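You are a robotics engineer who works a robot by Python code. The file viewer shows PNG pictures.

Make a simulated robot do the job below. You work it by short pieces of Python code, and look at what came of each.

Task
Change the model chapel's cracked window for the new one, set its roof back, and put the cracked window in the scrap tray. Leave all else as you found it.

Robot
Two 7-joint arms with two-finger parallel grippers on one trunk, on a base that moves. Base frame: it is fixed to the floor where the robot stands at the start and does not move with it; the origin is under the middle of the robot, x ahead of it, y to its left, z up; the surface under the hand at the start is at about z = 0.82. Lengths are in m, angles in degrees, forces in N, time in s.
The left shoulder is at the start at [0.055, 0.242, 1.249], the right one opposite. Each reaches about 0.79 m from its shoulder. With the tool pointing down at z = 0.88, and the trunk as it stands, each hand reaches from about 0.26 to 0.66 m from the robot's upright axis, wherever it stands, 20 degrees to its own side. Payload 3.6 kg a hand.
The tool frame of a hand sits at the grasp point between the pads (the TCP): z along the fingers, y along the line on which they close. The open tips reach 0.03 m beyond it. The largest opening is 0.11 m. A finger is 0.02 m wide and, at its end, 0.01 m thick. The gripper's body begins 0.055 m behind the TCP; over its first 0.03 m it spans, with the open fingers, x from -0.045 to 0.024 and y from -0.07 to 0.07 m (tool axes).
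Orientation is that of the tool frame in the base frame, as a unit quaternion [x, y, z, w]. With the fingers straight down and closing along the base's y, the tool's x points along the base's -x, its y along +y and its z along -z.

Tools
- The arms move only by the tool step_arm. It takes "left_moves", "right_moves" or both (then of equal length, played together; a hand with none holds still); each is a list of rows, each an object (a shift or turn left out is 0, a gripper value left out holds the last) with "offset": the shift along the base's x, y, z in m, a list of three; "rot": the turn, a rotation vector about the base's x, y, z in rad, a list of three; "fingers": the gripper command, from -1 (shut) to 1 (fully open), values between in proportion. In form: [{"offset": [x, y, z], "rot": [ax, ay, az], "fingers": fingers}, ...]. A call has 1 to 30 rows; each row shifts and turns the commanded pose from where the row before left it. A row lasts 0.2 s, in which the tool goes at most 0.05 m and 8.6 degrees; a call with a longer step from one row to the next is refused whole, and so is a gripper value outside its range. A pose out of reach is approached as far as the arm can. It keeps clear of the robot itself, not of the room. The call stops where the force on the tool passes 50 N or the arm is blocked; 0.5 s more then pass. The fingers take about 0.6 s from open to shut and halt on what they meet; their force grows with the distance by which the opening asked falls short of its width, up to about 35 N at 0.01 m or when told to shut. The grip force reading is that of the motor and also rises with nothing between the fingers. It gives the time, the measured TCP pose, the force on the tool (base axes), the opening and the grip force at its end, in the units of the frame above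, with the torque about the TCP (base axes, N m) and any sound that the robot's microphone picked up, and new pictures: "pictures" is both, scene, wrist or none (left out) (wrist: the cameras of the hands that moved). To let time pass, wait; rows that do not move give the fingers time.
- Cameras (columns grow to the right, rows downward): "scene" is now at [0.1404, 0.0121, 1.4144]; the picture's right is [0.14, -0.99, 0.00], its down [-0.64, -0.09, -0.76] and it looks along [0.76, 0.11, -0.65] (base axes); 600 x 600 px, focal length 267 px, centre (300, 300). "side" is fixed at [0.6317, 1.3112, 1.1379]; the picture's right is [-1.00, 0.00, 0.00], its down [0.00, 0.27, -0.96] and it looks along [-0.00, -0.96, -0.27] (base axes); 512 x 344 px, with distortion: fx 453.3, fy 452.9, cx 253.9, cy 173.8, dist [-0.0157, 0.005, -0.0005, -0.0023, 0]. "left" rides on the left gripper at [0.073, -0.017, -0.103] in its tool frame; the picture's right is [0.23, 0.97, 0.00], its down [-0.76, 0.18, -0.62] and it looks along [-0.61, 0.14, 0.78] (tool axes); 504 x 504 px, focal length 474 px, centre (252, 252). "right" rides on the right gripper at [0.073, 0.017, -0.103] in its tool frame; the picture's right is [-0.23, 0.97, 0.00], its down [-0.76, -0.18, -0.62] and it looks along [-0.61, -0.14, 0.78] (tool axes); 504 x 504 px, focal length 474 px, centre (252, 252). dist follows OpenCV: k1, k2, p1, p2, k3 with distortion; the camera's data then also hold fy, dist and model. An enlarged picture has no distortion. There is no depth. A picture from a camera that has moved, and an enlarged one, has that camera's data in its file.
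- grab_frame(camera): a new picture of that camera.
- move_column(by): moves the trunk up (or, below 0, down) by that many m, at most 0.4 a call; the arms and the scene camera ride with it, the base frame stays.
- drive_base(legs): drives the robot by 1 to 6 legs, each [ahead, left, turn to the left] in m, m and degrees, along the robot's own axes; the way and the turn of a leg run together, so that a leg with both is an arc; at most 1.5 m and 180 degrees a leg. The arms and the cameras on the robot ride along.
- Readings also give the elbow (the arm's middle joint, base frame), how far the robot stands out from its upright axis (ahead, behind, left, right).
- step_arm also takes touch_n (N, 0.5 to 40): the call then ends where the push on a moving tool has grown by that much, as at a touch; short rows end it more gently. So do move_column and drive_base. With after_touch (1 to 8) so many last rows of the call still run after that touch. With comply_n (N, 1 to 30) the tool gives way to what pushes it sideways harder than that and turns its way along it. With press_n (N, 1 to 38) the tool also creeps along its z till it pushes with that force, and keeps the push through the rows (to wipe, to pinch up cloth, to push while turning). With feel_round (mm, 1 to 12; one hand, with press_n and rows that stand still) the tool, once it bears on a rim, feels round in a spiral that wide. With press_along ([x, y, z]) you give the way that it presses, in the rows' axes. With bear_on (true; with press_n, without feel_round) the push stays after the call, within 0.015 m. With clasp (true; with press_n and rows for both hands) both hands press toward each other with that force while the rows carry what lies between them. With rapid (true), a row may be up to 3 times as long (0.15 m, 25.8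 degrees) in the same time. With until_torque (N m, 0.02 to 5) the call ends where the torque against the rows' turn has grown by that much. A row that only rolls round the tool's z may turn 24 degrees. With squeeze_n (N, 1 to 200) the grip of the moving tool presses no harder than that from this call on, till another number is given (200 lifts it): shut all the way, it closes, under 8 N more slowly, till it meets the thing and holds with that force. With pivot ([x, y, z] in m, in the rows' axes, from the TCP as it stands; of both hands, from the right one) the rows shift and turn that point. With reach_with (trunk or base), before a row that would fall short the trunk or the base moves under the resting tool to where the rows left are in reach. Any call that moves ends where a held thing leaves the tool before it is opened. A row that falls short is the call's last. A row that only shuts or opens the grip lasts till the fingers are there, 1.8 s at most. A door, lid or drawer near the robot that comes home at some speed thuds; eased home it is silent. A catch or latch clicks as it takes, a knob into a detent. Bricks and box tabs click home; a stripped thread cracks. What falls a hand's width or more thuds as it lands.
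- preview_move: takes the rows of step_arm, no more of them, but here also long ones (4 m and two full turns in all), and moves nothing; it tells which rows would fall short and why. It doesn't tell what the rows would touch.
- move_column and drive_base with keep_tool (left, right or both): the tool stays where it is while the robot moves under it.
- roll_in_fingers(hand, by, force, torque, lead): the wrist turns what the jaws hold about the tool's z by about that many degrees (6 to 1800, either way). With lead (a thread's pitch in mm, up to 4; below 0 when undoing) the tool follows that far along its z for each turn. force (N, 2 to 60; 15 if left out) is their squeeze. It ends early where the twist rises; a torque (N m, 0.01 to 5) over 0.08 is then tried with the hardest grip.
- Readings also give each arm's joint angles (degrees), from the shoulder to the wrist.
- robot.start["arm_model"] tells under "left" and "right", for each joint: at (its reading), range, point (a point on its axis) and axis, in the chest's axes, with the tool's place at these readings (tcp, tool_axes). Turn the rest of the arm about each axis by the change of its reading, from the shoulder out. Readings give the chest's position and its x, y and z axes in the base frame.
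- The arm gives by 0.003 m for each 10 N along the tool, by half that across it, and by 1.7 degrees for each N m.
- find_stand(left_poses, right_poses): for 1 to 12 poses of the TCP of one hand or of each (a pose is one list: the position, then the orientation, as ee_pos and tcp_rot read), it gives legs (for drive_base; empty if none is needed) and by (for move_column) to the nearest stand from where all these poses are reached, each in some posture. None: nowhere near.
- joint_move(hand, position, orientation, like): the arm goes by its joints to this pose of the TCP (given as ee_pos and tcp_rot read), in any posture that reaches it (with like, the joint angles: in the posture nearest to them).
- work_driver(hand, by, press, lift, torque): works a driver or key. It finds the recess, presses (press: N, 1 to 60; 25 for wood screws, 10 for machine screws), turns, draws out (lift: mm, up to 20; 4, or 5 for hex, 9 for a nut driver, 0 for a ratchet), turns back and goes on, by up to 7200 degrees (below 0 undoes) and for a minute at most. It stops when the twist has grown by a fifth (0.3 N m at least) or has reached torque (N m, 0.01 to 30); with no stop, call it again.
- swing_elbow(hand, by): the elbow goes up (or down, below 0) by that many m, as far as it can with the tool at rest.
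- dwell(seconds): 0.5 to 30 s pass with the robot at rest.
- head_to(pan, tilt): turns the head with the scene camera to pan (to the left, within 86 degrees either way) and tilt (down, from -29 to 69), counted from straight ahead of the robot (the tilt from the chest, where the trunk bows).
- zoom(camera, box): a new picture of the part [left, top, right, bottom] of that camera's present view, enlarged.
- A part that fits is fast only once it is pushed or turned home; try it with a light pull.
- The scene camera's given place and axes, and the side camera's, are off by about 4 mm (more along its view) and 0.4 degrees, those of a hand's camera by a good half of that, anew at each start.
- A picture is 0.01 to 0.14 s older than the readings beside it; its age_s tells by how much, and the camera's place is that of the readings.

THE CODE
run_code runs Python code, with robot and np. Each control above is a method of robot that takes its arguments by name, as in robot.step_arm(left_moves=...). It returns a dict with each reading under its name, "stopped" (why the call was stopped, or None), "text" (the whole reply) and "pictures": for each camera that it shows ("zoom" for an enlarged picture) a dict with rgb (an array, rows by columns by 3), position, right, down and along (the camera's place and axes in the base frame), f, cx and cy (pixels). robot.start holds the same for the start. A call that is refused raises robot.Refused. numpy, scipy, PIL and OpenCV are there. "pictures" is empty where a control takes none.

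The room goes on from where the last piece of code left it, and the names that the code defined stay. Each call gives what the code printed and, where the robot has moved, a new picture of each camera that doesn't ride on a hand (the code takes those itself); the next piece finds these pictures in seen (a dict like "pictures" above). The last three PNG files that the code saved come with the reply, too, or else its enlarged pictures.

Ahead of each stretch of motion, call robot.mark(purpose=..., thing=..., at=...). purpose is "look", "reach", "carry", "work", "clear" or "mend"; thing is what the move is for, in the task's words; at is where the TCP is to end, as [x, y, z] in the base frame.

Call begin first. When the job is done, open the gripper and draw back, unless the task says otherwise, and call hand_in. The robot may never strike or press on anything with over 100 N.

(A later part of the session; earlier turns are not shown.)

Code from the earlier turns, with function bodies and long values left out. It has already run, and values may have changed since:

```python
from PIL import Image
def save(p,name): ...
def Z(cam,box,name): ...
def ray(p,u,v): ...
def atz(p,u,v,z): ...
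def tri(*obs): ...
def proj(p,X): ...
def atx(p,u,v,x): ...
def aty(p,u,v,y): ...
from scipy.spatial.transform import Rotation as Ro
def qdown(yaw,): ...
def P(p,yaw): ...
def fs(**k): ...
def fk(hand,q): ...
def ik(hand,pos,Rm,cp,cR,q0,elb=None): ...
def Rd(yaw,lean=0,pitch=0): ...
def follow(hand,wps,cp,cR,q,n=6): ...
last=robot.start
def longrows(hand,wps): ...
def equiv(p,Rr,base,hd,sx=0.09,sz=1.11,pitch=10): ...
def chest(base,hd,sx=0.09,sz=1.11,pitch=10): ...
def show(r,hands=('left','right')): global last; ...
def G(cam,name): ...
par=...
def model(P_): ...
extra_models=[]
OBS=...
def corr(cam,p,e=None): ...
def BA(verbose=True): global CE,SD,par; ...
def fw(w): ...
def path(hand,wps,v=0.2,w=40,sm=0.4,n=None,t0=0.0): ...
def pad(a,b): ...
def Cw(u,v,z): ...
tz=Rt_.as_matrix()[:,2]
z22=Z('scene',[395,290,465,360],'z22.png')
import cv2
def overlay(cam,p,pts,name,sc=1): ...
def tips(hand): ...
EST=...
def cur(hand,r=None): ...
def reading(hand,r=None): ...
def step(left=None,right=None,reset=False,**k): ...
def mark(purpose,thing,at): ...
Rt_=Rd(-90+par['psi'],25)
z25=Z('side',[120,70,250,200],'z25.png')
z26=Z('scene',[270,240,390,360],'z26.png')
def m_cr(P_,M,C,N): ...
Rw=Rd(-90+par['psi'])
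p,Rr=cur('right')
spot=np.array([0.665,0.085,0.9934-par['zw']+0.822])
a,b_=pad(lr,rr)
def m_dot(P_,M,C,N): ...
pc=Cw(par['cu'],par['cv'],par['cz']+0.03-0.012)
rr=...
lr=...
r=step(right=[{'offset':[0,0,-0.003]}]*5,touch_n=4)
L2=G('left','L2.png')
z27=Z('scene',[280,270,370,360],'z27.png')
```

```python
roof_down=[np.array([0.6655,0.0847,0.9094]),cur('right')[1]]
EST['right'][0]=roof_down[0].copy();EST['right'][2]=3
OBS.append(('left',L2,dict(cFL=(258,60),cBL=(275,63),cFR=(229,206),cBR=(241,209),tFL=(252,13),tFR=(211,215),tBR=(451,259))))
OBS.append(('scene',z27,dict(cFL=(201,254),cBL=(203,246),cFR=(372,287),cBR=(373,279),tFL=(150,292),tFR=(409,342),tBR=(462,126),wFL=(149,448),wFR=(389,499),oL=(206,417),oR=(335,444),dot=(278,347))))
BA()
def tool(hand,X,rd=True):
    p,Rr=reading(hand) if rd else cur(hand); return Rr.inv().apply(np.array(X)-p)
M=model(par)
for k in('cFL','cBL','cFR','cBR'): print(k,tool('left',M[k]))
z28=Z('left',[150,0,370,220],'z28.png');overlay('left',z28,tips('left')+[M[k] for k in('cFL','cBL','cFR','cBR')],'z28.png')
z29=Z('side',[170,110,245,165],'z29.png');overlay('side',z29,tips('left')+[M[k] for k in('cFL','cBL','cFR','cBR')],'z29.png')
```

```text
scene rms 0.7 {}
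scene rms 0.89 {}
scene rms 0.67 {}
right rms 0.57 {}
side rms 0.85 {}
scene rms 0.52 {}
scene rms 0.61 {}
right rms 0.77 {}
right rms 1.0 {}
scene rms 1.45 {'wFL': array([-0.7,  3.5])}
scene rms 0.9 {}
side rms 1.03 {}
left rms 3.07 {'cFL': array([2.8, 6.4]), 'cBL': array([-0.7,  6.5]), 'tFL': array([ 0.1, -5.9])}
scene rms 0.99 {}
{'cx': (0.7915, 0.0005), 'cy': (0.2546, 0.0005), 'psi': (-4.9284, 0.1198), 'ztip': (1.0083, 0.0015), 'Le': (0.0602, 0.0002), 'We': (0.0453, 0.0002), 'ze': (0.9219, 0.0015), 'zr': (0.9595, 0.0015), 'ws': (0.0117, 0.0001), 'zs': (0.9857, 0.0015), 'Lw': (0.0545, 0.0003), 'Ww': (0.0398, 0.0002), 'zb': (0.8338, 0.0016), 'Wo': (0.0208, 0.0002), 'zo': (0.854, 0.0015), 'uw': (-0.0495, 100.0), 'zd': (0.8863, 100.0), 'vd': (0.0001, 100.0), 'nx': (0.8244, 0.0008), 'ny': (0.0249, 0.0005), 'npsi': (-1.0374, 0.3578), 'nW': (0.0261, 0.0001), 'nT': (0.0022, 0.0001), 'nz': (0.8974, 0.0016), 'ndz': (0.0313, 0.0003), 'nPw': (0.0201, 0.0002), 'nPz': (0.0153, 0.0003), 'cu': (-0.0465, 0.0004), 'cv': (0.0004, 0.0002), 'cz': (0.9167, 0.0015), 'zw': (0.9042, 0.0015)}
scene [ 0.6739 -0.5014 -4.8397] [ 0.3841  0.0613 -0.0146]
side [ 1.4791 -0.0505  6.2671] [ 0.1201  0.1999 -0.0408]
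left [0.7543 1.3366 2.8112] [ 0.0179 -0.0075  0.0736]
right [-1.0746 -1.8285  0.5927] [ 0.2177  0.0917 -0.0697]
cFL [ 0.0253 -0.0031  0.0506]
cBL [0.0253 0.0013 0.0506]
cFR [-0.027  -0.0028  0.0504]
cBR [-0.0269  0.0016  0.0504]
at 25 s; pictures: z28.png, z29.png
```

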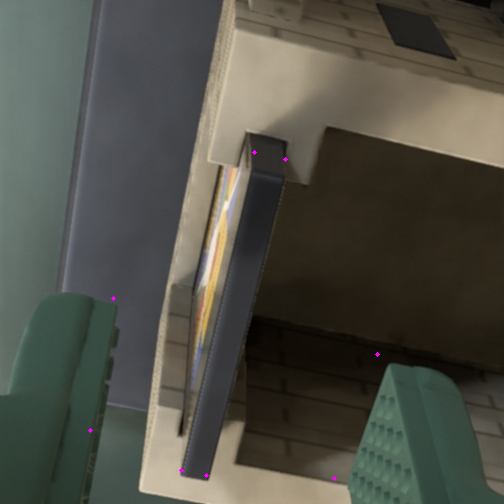

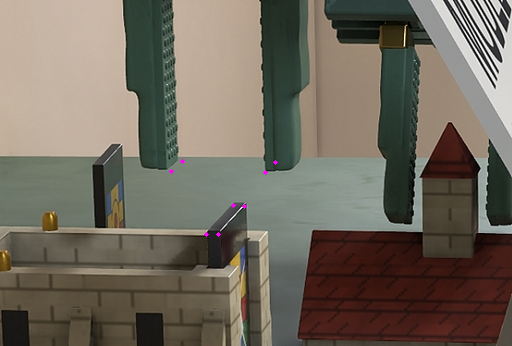

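```python
OBS[-2]=('left',z28,dict(cFL=(250,172),cBL=(285,177),cFR=(180,476),cBR=(208,480),tFL=(238,30),tFR=(140,492),toL=(209,160)))
OBS.append(('left',L2,dict(tBR=(451,259))))
OBS.append(('side',z29,dict(nFL=(103,163),nBL=(93,163),nFR=(122,144),cFL=(220,236),cBL=(208,236),cFR=(246,203))))
BA(False);print({k:(round(float(par[k]),4),round(float(SD[k]),4)) for k in('cx','cy','psi','cu','cv','cz','zw','nx','ny','nz','npsi')})
p,Rr=cur('right')
mark('clear',"chapel's roof",p-0.06*tz)
r=step(right=[{'fingers':fw(0.052)}]+path('right',[(p-0.06*tz,None,None,0.12)]))
pl,Rl=cur('left');pc=pl+Rl.apply([-0.0008,-0.0017,0]);pc[2]=0.9337
pn=np.array([par['nx'],par['ny'],par['nz']+0.03-0.014]);Rn=Rd(-90+par['npsi'])
lr=path('left',[(pc,Rd(-90+par['psi']),0.018,0.04)],t0=0.4)
rr=path('right',[([0.78,0.03,0.968],Rd(-92,4),0.036,0.18),(pn+[0,0,0.028],Rn,0.03,0.12)])
lr,rr=pad(lr,rr);lr.append({'fingers':-1})
mark('reach','cracked window',pc)
r=step(left=lr,right=rr,squeeze_n=18)
L3=Z('left',[120,0,400,280],'L3.png');R6=Z('right',[120,20,400,300],'R6.png');z30=Z('scene',[385,265,485,365],'z30.png')
```

```text
{'cx': (0.7918, 0.0004), 'cy': (0.2549, 0.0004), 'psi': (-4.9945, 0.108), 'cu': (-0.0472, 0.0002), 'cv': (-0.0001, 0.0001), 'cz': (0.9163, 0.0014), 'zw': (0.903, 0.0014), 'nx': (0.8238, 0.0006), 'ny': (0.0251, 0.0004), 'nz': (0.897, 0.0015), 'npsi': (-1.2574, 0.3333)}
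t 26.7 stopped: None
right [0.6624 0.0588 0.9637] yaw/lean/pitch [-94.98  24.92   0.02] F [0.8, -0.2, 0.0] T [0.0, -0.02, 0.0] w 0.052 0.1 q [106.0, 54.2, -87.7, 110.7, -100.4, 84.5, -50.9] el [0.4852, -0.2539, 1.1143]
right joints allow a turn about the tool's z of [260.0, -120.0]
right aim [0.6633 0.0594 0.9638] reading-aim mm [-0.9 -0.6 -0.1] [-0.  0. -0.]
t 29.7 stopped: None
left [0.7428 0.26   0.9325] yaw/lean/pitch [-95.19  -0.07  -0.25] F [-0.5, -0.1, -0.2] T [-0.01, -0.04, 0.01] w 0.0043 11.7 q [117.7, 4.2, -112.4, 64.2, 140.6, -93.1, -16.1] el [0.5465, 0.4632, 1.1731]
right [0.8222 0.0256 0.9401] yaw/lean/pitch [-91.3    0.08  -0.08] F [0.2, 0.7, -0.3] T [-0.04, 0.02, -0.02] w 0.0298 0.2 q [112.5, 23.3, -105.0, 55.4, -108.7, 103.5, -87.3] el [0.5658, -0.1118, 1.1455]
left joints allow a turn about the tool's z of [190.0, -200.0]
right joints allow a turn about the tool's z of [270.0, -80.0]
left aim [0.7438 0.2586 0.9337] reading-aim mm [-1.   1.4 -1.2] [-0.09 -0.24 -0.2 ]
right aim [0.8238 0.0251 0.941 ] reading-aim mm [-1.6  0.5 -0.9] [ 0.08 -0.08 -0.04]
at 30 s; pictures: scene, side, L3.png, R6.png, z30.png
```

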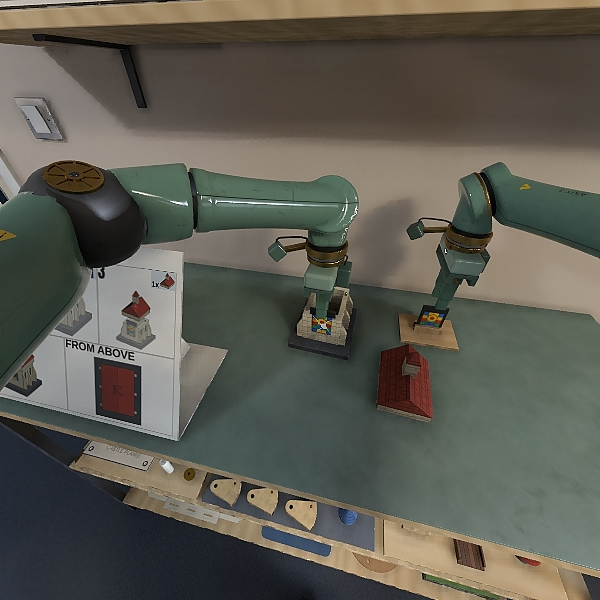

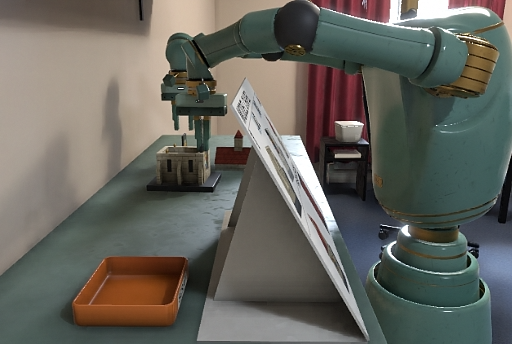

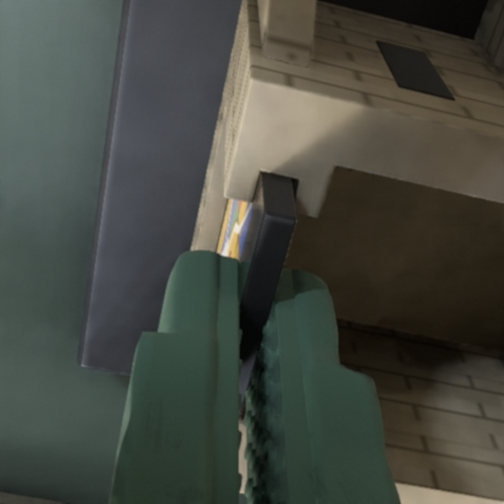

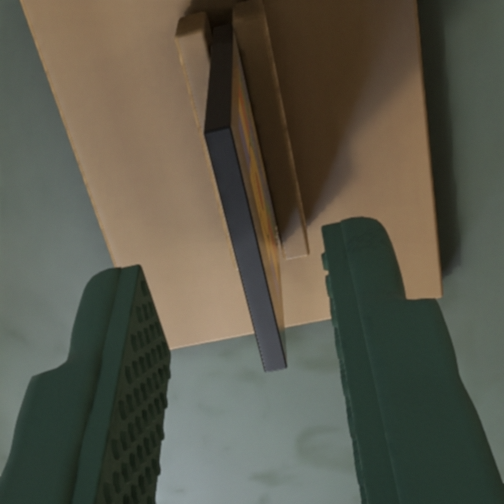

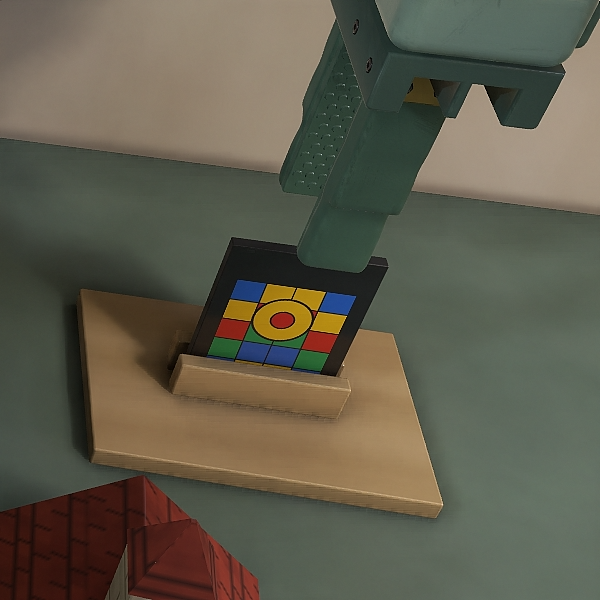

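```python
left_slot=cur('left');left_slot_read=reading('left')
OBS.append(('right',R6,dict(nFL=(204,133),nBL=(230,127),nFR=(264,372),nBR=(287,367))))
BA();M=model(par)
for k in('nFL','nBL','nFR','nBR'): print(k,tool('right',M[k]))
overlay('right',R6,tips('right')+[M[k] for k in('nFL','nBL','nFR','nBR')],'o1.png',2)
z31=Z('side',[160,105,235,155],'z31.png');overlay('side',z31,tips('right')+[M[k] for k in('nFL','nBL','nFR','nBR')],'z31.png',2)
```

```text
scene rms 0.71 {}
scene rms 0.89 {}
scene rms 0.58 {}
right rms 0.87 {}
side rms 0.92 {}
scene rms 0.55 {}
scene rms 0.65 {}
right rms 0.67 {}
right rms 0.96 {}
scene rms 1.72 {'tFR': array([-3.5,  3.4]), 'wFL': array([-1.1,  3.4])}
scene rms 0.73 {}
side rms 1.17 {}
left rms 1.36 {'toL': array([0.2, 3.4])}
scene rms 0.87 {}
left rms 1.09 {}
side rms 1.36 {}
right rms 0.56 {}
{'cx': (0.7917, 0.0004), 'cy': (0.2549, 0.0004), 'psi': (-4.9826, 0.1052), 'ztip': (1.0074, 0.0008), 'Le': (0.0603, 0.0002), 'We': (0.0453, 0.0002), 'ze': (0.921, 0.0008), 'zr': (0.9586, 0.0008), 'ws': (0.0117, 0.0001), 'zs': (0.9849, 0.0008), 'Lw': (0.0547, 0.0002), 'Ww': (0.0398, 0.0001), 'zb': (0.833, 0.001), 'Wo': (0.021, 0.0002), 'zo': (0.8532, 0.0009), 'uw': (-0.0495, 100.0), 'zd': (0.8863, 100.0), 'vd': (0.0001, 100.0), 'nx': (0.8242, 0.0003), 'ny': (0.0251, 0.0004), 'npsi': (-1.3486, 0.2422), 'nW': (0.0259, 0.0001), 'nT': (0.0023, 0.0001), 'nz': (0.8966, 0.0008), 'ndz': (0.0312, 0.0003), 'nPw': (0.0201, 0.0002), 'nPz': (0.0152, 0.0002), 'cu': (-0.0471, 0.0002), 'cv': (-0.0001, 0.0001), 'cz': (0.9163, 0.0008), 'zw': (0.9029, 0.0009)}
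scene [ 0.6656 -0.0122 -4.3621] [0.3755 0.0448 0.0111]
side [ 1.9812 -2.6649  6.6669] [-0.0487  0.1645 -0.1461]
left [ 0.5114 -0.0036 -0.0276] [-0.0572 -0.0096  0.0044]
right [-0.9934 -2.1875  1.0003] [ 0.2513  0.1118 -0.0394]
nFL [ 0.0253 -0.0004  0.0435]
nBL [0.0253 0.0043 0.0435]
nFR [-0.0264 -0.0004  0.0434]
nBR [-0.0264  0.0042  0.0434]
at 30 s; pictures: o1.png, z31.png
```

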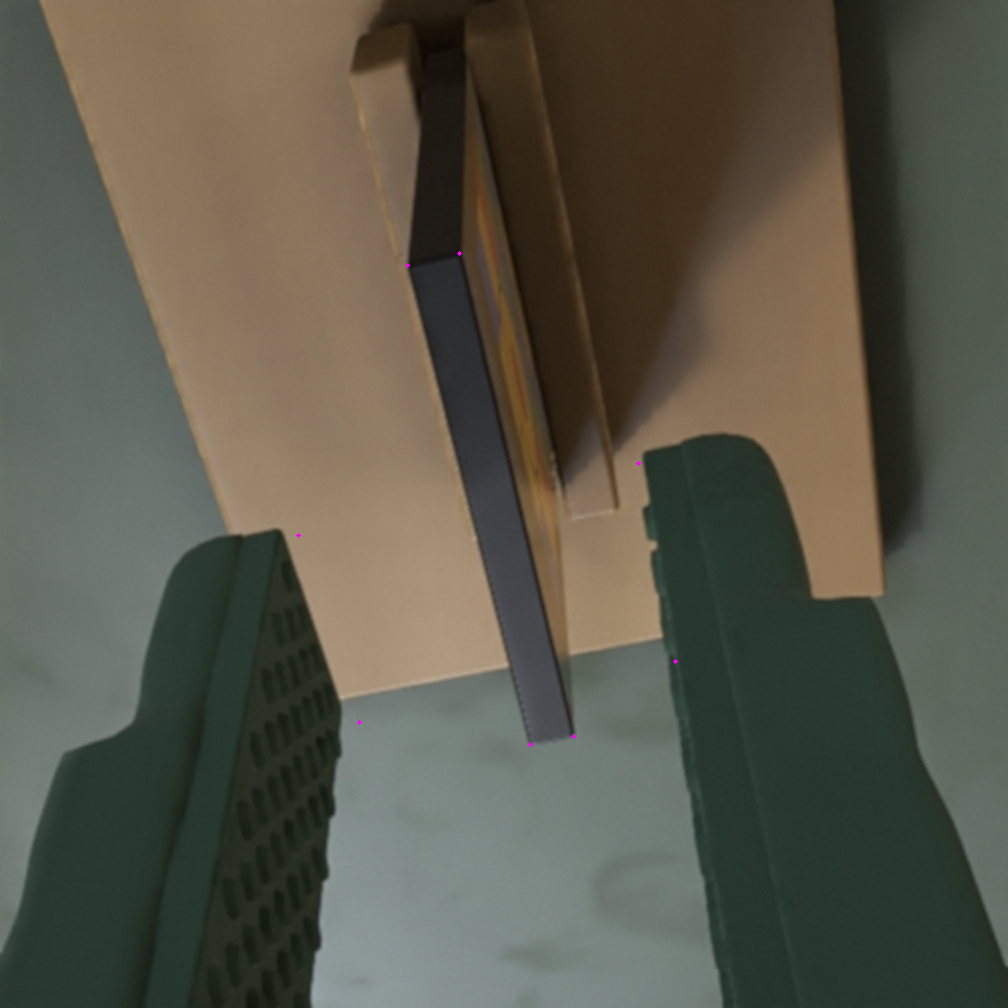

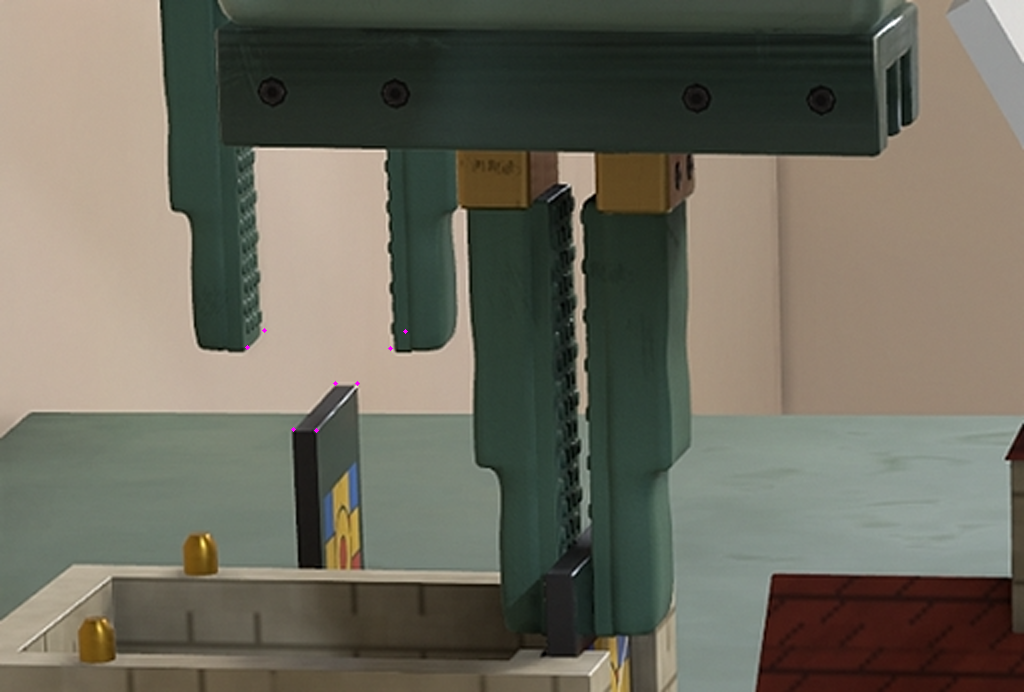

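```python
pl,Rl=cur('left');pr,Rr=cur('right')
pn=pr+Rr.apply([-0.0005,0.0021,0]);pn[2]=pr[2]-0.0435+0.03-0.015
lr=path('left',[(pl+[0,0,0.01],None,None,0.025),(pl+[0,0,0.07],None,None,0.05)])
rr=path('right',[(pn,None,0.016,0.03)])
lr,rr=pad(lr,rr);rr.append({'fingers':-1})
mark('work','cracked window',pl+[0,0,0.07])
r=step(left=lr,right=rr,squeeze_n=22)
L4=Z('left',[120,0,400,280],'L4.png');R7=Z('right',[120,20,400,300],'R7.png');z32=Z('scene',[270,245,385,360],'z32.png')
```

```text
t 33.3 stopped: None
left [0.7431 0.2597 1.004 ] yaw/lean/pitch [-95.11   0.24   0.09] F [-1.1, 0.8, 1.1] T [-0.02, -0.02, 0.0] w 0.0041 21.9 q [122.6, 3.9, -107.6, 60.9, 147.4, -104.2, -12.8] el [0.5356, 0.4617, 1.2026]
right [0.8267 0.0239 0.9124] yaw/lean/pitch [-91.3    0.24  -0.08] F [-1.5, 0.3, 0.9] T [0.01, 0.02, -0.03] w 0.004 22.0 q [109.1, 22.9, -104.7, 54.0, -108.8, 100.2, -86.5] el [0.5698, -0.1091, 1.1312]
left joints allow a turn about the tool's z of [200.0, -190.0]
right joints allow a turn about the tool's z of [270.0, -80.0]
left aim [0.7435 0.259  1.0034] reading-aim mm [-0.4  0.7  0.6] [ 0.27  0.13 -0.06]
right aim [0.8255 0.0246 0.9123] reading-aim mm [ 1.2 -0.7  0.1] [ 0.23 -0.07 -0.03]
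at 33 s; pictures: scene, side, L4.png, R7.png, z32.png
```

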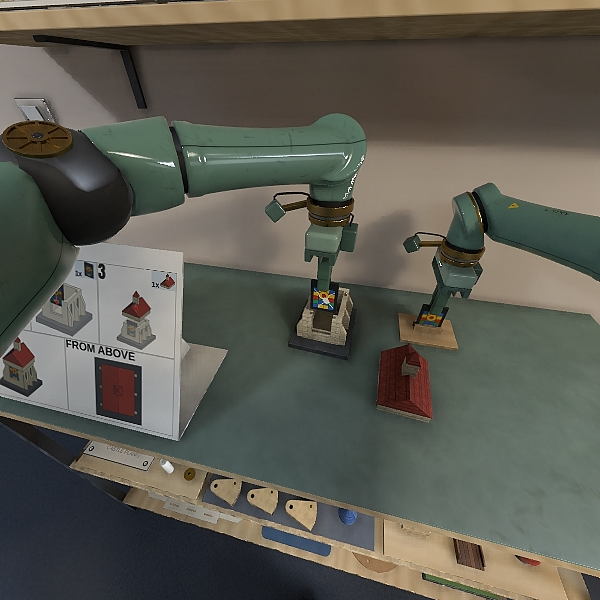

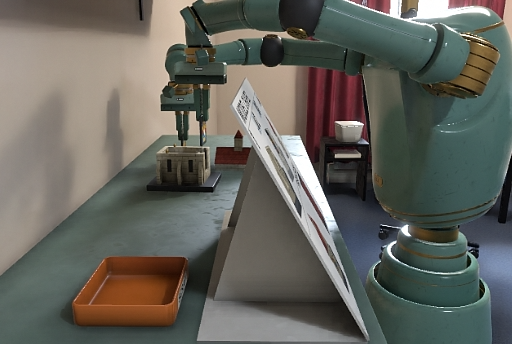

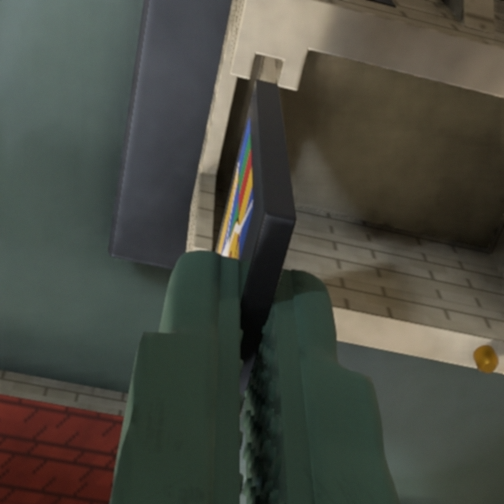

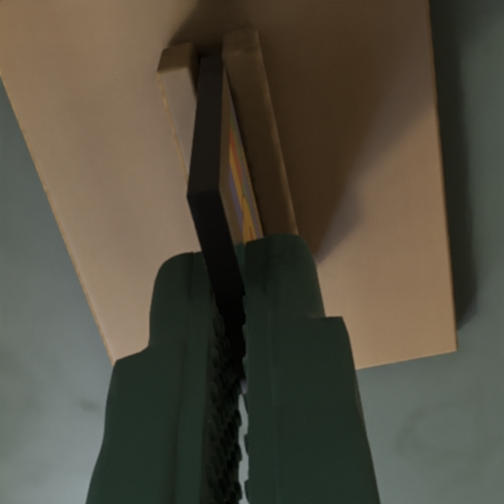

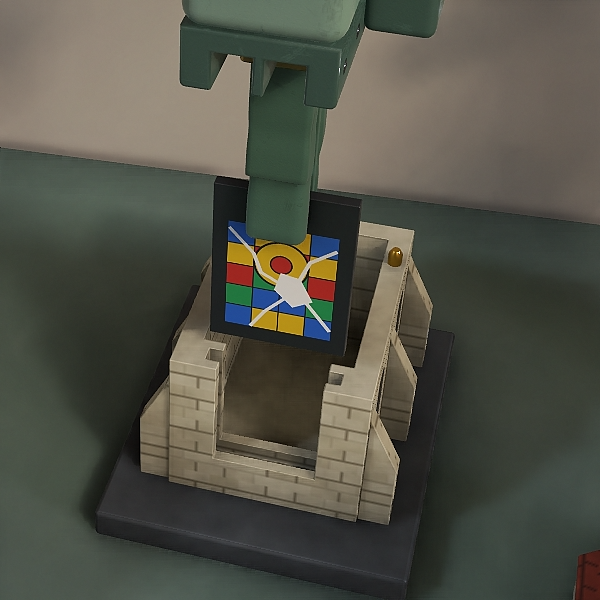

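```python
SB=[298,275,348,325];DB=[180,125,225,155]
refS=Z('scene',SB,'refS.png');refD=Z('side',DB,'refD.png');refL=Z('left',[220,5,304,89],'refL.png')
pl,Rl=cur('left');pr,Rr=cur('right');Rs=Rd(-90+par['psi'])
ps=np.array([0.744,0.2592,0.990])
lr=path('left',[(pl+[-0.03,0.012,0.008],None,None,0.14),([0.615,0.325,1.012],None,None,0.18),([0.555,0.372,1.012],None,None,0.18)])
rr=path('right',[(pr+[0,0,0.035],None,None,0.05),([0.80,0.07,0.995],Rd(-92),None,0.16),([0.755,0.21,1.008],Rs,None,0.18),(ps+[0,0,0.014],Rs,None,0.12),(ps,Rs,None,0.04)])
mark('carry','new window',[0.744,0.2592,0.9313])
r=step(left=lr,right=rr)
R8=Z('right',[120,20,400,300],'R8.png');s1=Z('scene',SB,'s1.png');d1=Z('side',DB,'d1.png')
```

```text
t 36.8 stopped: None
left [0.5558 0.372  1.0127] yaw/lean/pitch [-95.11   0.16   0.01] F [1.1, -0.3, -0.7] T [0.0, -0.01, -0.02] w 0.0041 21.9 q [138.5, 38.5, -110.3, 122.6, 143.0, -94.2, 6.3] el [0.4487, 0.6376, 1.2495]
right [0.7434 0.2589 0.9894] yaw/lean/pitch [-94.78   0.15   0.33] F [-0.4, 0.2, -0.3] T [0.01, -0.01, -0.01] w 0.004 21.6 q [116.8, -2.7, -100.5, 52.9, -106.9, 108.9, -62.5] el [0.5685, 0.0324, 1.1743]
left joints allow a turn about the tool's z of [220.0, -200.0]
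right joints allow a turn about the tool's z of [250.0, -110.0]
left aim [0.555 0.372 1.012] reading-aim mm [0.8 0.  0.7] [ 0.13  0.03 -0.05]
right aim [0.744  0.2592 0.99  ] reading-aim mm [-0.6 -0.3 -0.6] [0.18 0.32 0.2 ]
at 37 s; pictures: scene, side, R8.png, s1.png, d1.png
```

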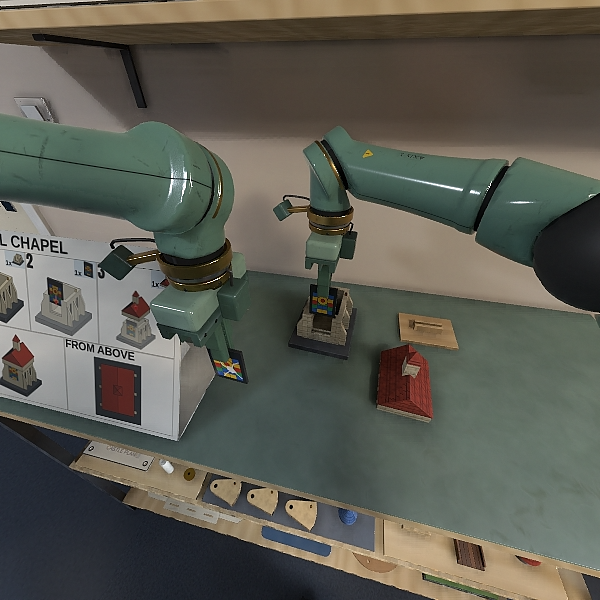

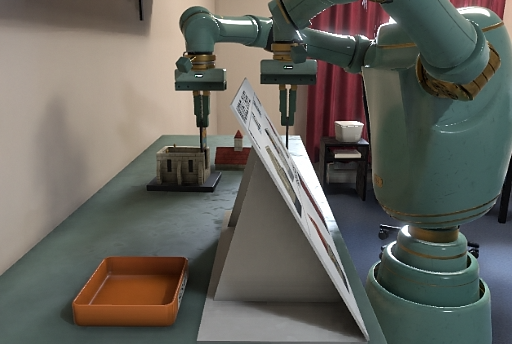

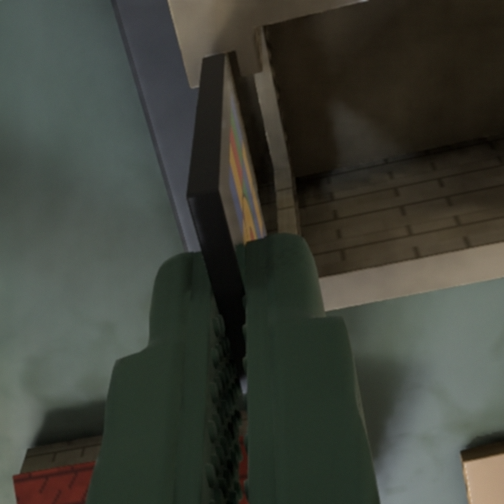

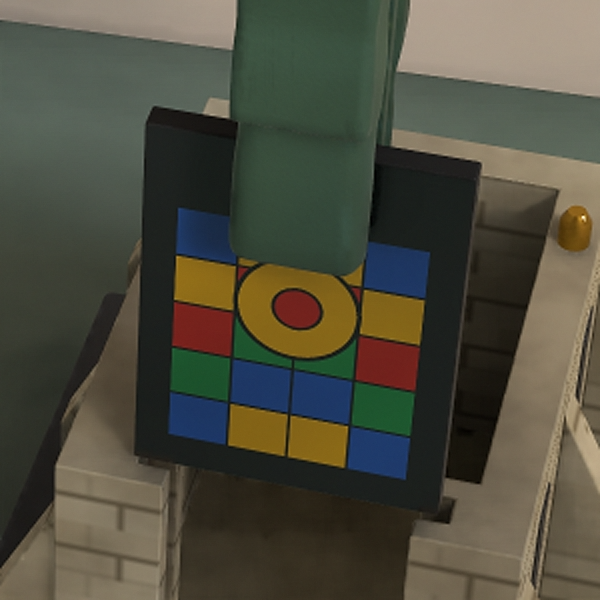

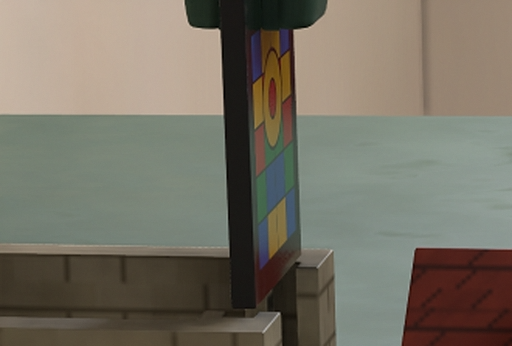

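```python
def enh(p,box=None,sc=2,g=0.6):
    im=np.asarray(p['rgb']).astype(np.float32)
    if box: im=im[box[1]:box[3],box[0]:box[2]]
    im=cv2.resize(im,None,fx=sc,fy=sc,interpolation=cv2.INTER_CUBIC)
    return (np.clip(im/255,0,1)**g*255).astype(np.uint8)
def sv(ims,name,ax=1): Image.fromarray(np.concatenate(ims,ax)).save(name)
sv([enh(refD,[190,160,350,346],3),enh(d1,[190,160,350,346],3)],'c1.png')
sv([enh(refS,[80,350,520,580],2),enh(s1,[80,350,520,580],2)],'c2.png',0)
r1=Z('right',[205,15,289,99],'tmp.png')
sv([enh(refL,None,1),enh(r1,None,1)],'c3.png')
import os;os.remove('tmp.png')
```

```text
at 37 s; pictures: c1.png, c2.png, c3.png
```

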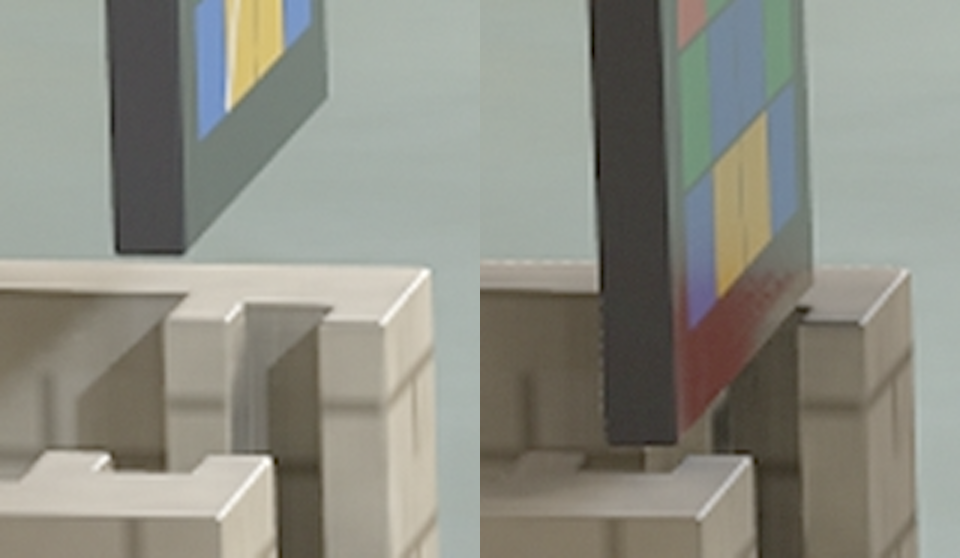

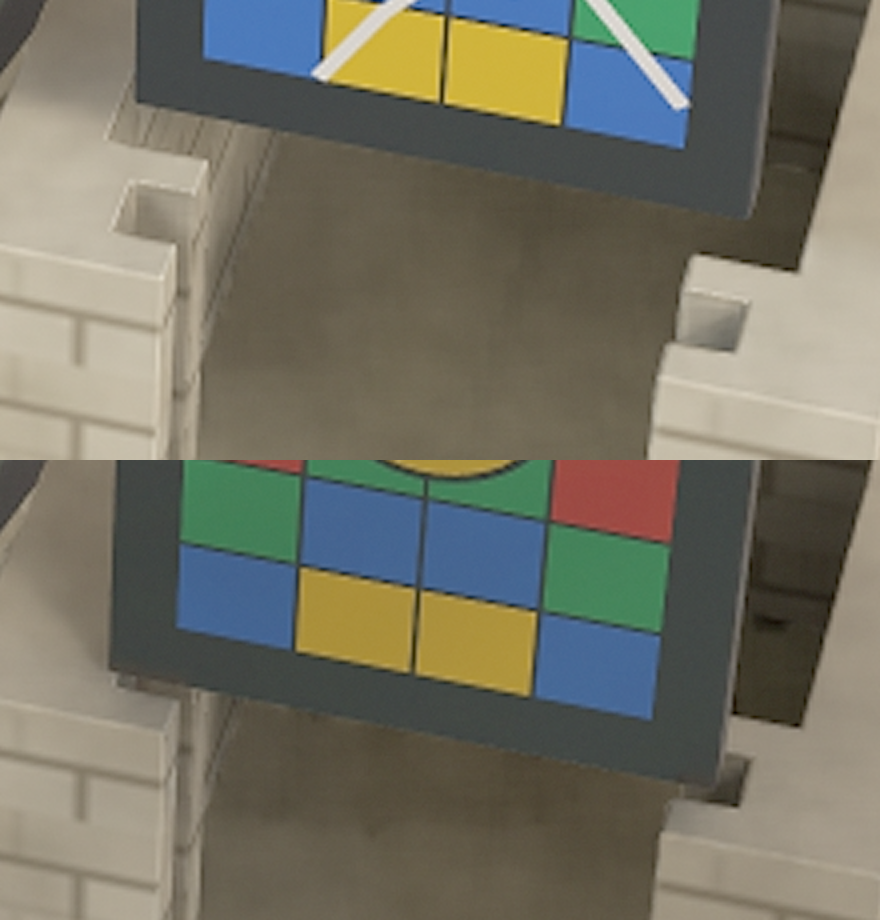

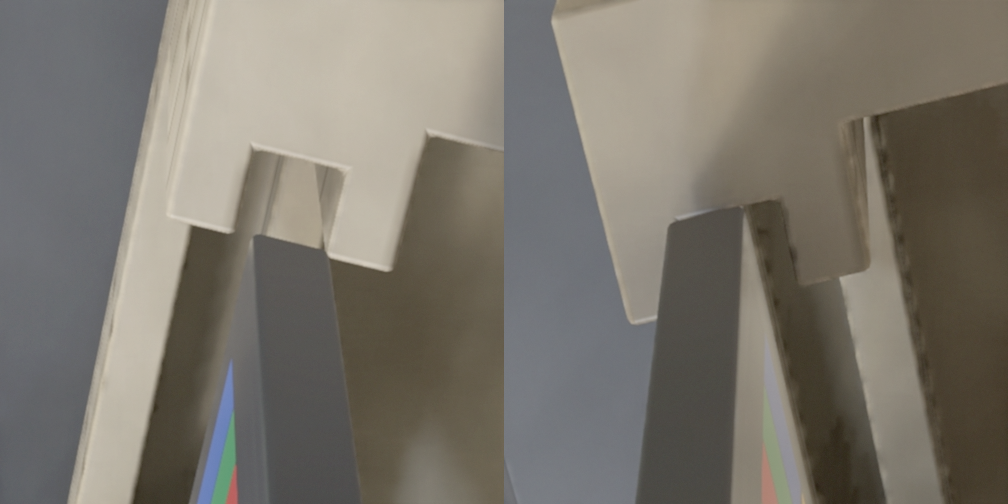

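```python
cs,cd,cr=corr('scene',s1),corr('side',d1),corr('right',r1)
def uvz(X):
    d=np.array(X)-[par['cx'],par['cy'],0];return Ro.from_euler('z',-par['psi'],degrees=True).apply(d)*1000
sLF=tri((cs,136.5,464),(cd,254,317.3));sRF=tri((cs,450.5,523.5),(cd,301,262.3))
wL=tri((cs,134.5,454.5),(cd,256,308));wR=tri((cs,439,513),(cd,300.3,255.7))
for n,x in(('sLF',sLF),('sRF',sRF),('wL',wL),('wR',wR)): print(n,uvz(x[0]).round(2),x[1])
h=wL[0][2]-sLF[0][2];zw=par['zw']
for n,uv,z in(('sLF',(172,217),zw),('sLB',(274,197),zw),('wF',(164,226),zw+h),('wB',(237,207),zw+h)): print(n,uvz(atz(cr,*uv,z)).round(2))
print('scene+hand',uvz(tri((cs,136.5,464),(cr,172,217))[0]).round(2),uvz(tri((cs,134.5,454.5),(cr,164,226))[0]).round(2))
```

```text
sLF [-50.81  26.61 903.15] [0.0004, 0.0004]
sRF [-50.31 -27.03 902.94] [0.0002, 0.0002]
wL [-51.2   26.96 905.32] [0.0002, 0.0002]
wR [-50.54 -24.96 904.89] [0.0001, 0.0001]
sLF [-50.95  25.75 902.92]
sLB [-44.45  25.51 902.92]
wF [-51.34  25.9  905.08]
wB [-46.66  26.   905.08]
scene+hand [-51.09  26.2  903.13] [-51.46  26.47 905.59]
at 37 s; pictures: none, as the robot has not moved
```

```python
def duv(u,v,z=0): return list(map(float,Ro.from_euler('z',par['psi'],degrees=True).apply([u/1000,v/1000,z/1000])))
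r=step(right=[{'offset':duv(1.25,-1.15,-0.5)}])
s2=Z('scene',SB,'tmp.png');d2=Z('side',DB,'tmp.png');r2=Z('right',[205,15,289,99],'tmp.png');os.remove('tmp.png')
sv([enh(d2,[190,160,350,346],3)],'c1.png');sv([enh(s2,[80,350,520,580],2)],'c2.png');sv([enh(r2,None,1)],'c3.png')
```

```text
t 37.3 stopped: None
right [0.7446 0.2584 0.9895] yaw/lean/pitch [-94.78   0.31   0.34] F [-0.4, 0.3, 0.6] T [0.03, -0.01, -0.01] w 0.004 21.4 q [116.9, -2.4, -100.5, 53.0, -106.9, 108.9, -62.7] el [0.5665, 0.0287, 1.1705]
right joints allow a turn about the tool's z of [250.0, -110.0]
right aim [0.745  0.2579 0.9894] reading-aim mm [-0.4  0.5  0.1] [0.31 0.26 0.17]
at 37 s; pictures: scene, side, c1.png, c2.png, c3.png
```

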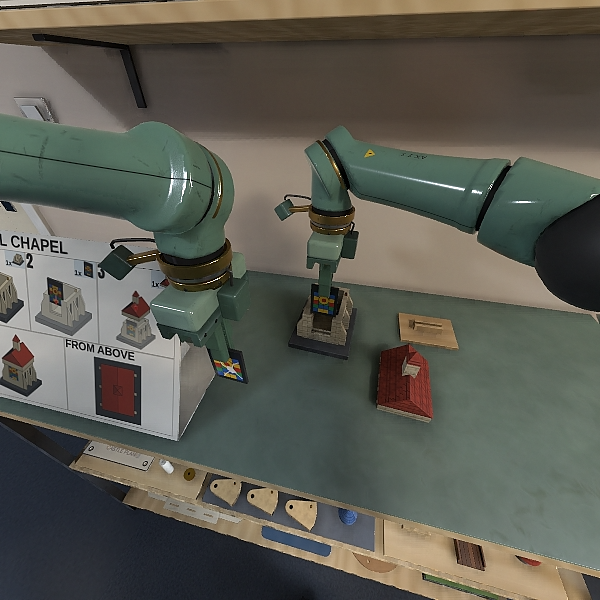

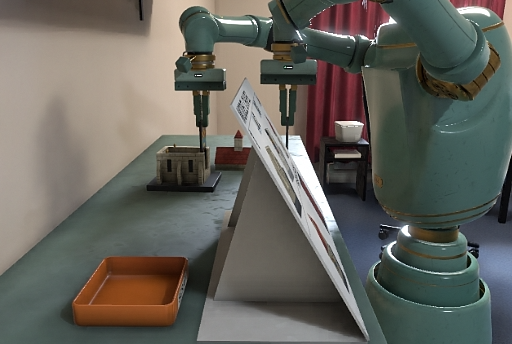

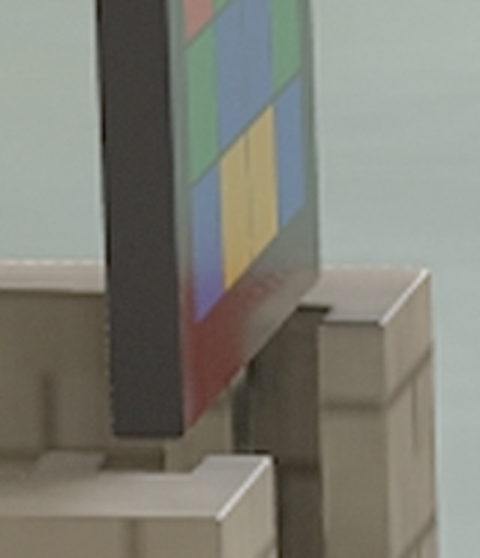

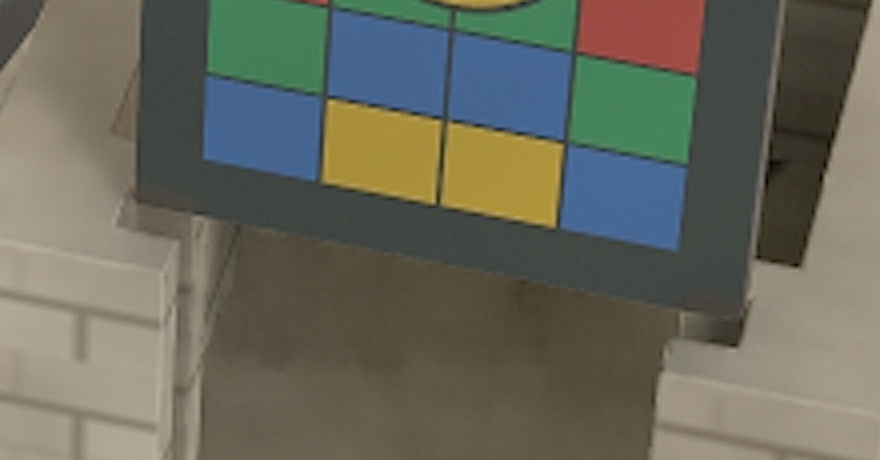

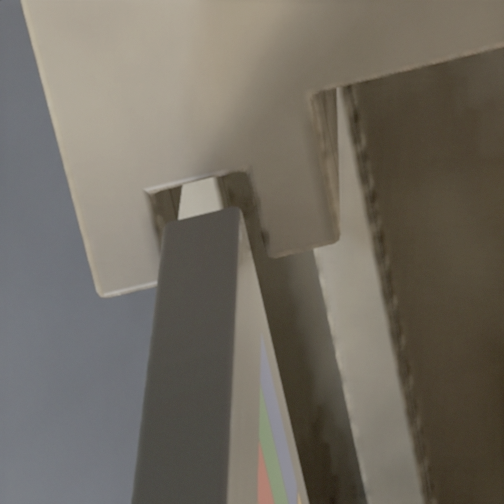

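```python
cs,cd,cr=corr('scene',s2),corr('side',d2),corr('right',r2)
sLF=tri((cs,136.5,463),(cd,254,317.3));sRF=tri((cs,450,523),(cd,301,262.3))
wL=tri((cs,147,450.5),(cd,251.3,305.3));wR=tri((cs,452.5,508.5),(cd,295.7,253))
for n,x in(('sLF',sLF),('sRF',sRF),('wL',wL),('wR',wR)): print(n,uvz(x[0]).round(2),x[1])
h=wL[0][2]-sLF[0][2];zw=par['zw']
for n,uv,z in(('sLF',(144,190),zw),('sLB',(247,169),zw),('wF',(164,226),zw+h),('wB',(237,207),zw+h)): print(n,uvz(atz(cr,*uv,z)).round(2))
print(last['chest position'],last['trunk travel left (down, up)'])
```

```text
sLF [-50.75  26.61 903.21] [0.0003, 0.0003]
sRF [-50.3  -26.97 902.98] [0.0001, 0.0001]
wL [-49.85  25.1  905.46] [0.0001, 0.0001]
wR [-49.13 -26.97 905.06] [0.0, 0.0]
sLF [-50.66  26.5  902.92]
sLB [-44.04  26.28 902.92]
wF [-49.73  24.69 905.16]
wB [-45.    24.79 905.16]
[0.2343, 0.208, 1.1087] [-0.222, 0.541]
at 37 s; pictures: none, as the robot has not moved
```

```python
rows=[{'offset':duv(-0.1,0.6,-0.5)}]+[{'offset':duv(0,0,-1.5)}]*3+[{'offset':duv(-0.02,0,-4.8)}]*10+[{'offset':duv(0,0,-1.8)}]*3
r=step(right=rows,touch_n=3.5)
R9=Z('right',[120,20,400,300],'R9.png');s3=Z('scene',[280,270,370,360],'s3.png');d3=Z('side',DB,'d3.png')
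```

```text
t 41.0 stopped: None
right [0.745  0.2585 0.9322] yaw/lean/pitch [-94.78   0.23   0.25] F [-0.7, 1.0, 1.4] T [-0.03, -0.04, 0.02] w 0.004 22.2 q [110.8, -1.9, -101.3, 55.2, -108.6, 102.5, -58.1] el [0.5721, 0.0263, 1.1421]
right joints allow a turn about the tool's z of [250.0, -110.0]
right aim [0.7447 0.2586 0.931 ] reading-aim mm [ 0.3 -0.1  1.2] [0.17 0.14 0.14]
at 41 s; pictures: scene, side, R9.png, s3.png, d3.png
```

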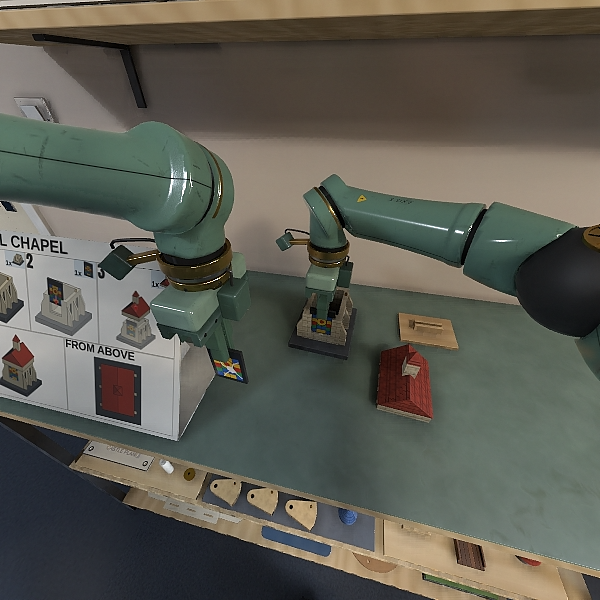

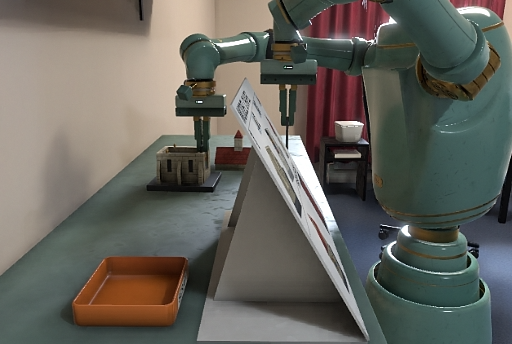

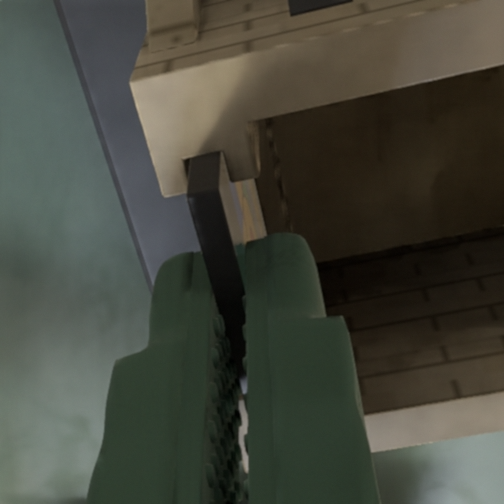

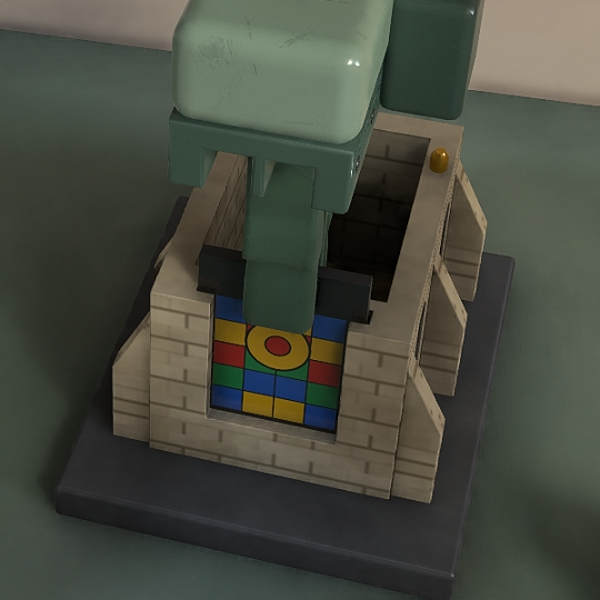

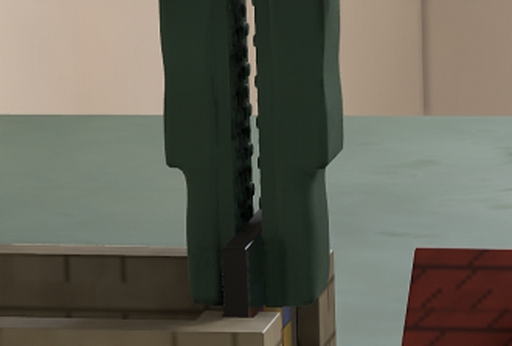

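```python
pr,Rr=cur('right')
mark('clear','new window',pr+[0,0,0.035])
r=step(right=[{'fingers':fw(0.026)}]+path('right',[(pr+[0,0,0.035],None,None,0.1)]))
pg2=roof_down[0]+[0,0,0.0003]
mark('reach',"chapel's roof",pg2)
rr=path('right',[([0.72,0.19,0.985],Rd(-95,8),0.045,0.2),(pg2-0.07*tz+[0,0.008,0],Rt_,0.056,0.2),(pg2-0.04*tz,Rt_,0.056,0.1),(pg2,Rt_,0.046,0.07)])
r=step(right=rr)
R10=G('right','R10.png');s4=Z('scene',[280,270,370,360],'s4.png');d4=Z('side',[140,115,230,195],'d4.png')
```

```text
t 42.6 stopped: None
right [0.7441 0.2585 0.9674] yaw/lean/pitch [-95.27   0.39   0.42] F [-1.3, -0.3, 0.2] T [0.04, -0.03, -0.01] w 0.0258 0.1 q [114.6, -2.1, -101.0, 54.2, -107.2, 106.1, -60.2] el [0.5688, 0.0283, 1.1612]
right joints allow a turn about the tool's z of [240.0, -110.0]
right aim [0.7448 0.2586 0.9662] reading-aim mm [-0.7 -0.1  1.2] [ 0.31  0.27 -0.37]
t 45.3 stopped: None
right [0.6661 0.0828 0.9093] yaw/lean/pitch [-95.68  24.76   0.17] F [0.0, 0.3, 0.8] T [0.02, 0.0, 0.01] w 0.0458 0.0 q [97.6, 50.0, -86.9, 109.8, -106.5, 79.4, -46.0] el [0.5028, -0.2386, 1.0862]
right joints allow a turn about the tool's z of [250.0, -120.0]
right aim [0.6655 0.0847 0.9097] reading-aim mm [ 0.6 -1.9 -0.4] [-0.22  0.17 -0.53]
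at 45 s; pictures: scene, side, R10.png, s4.png, d4.png
```

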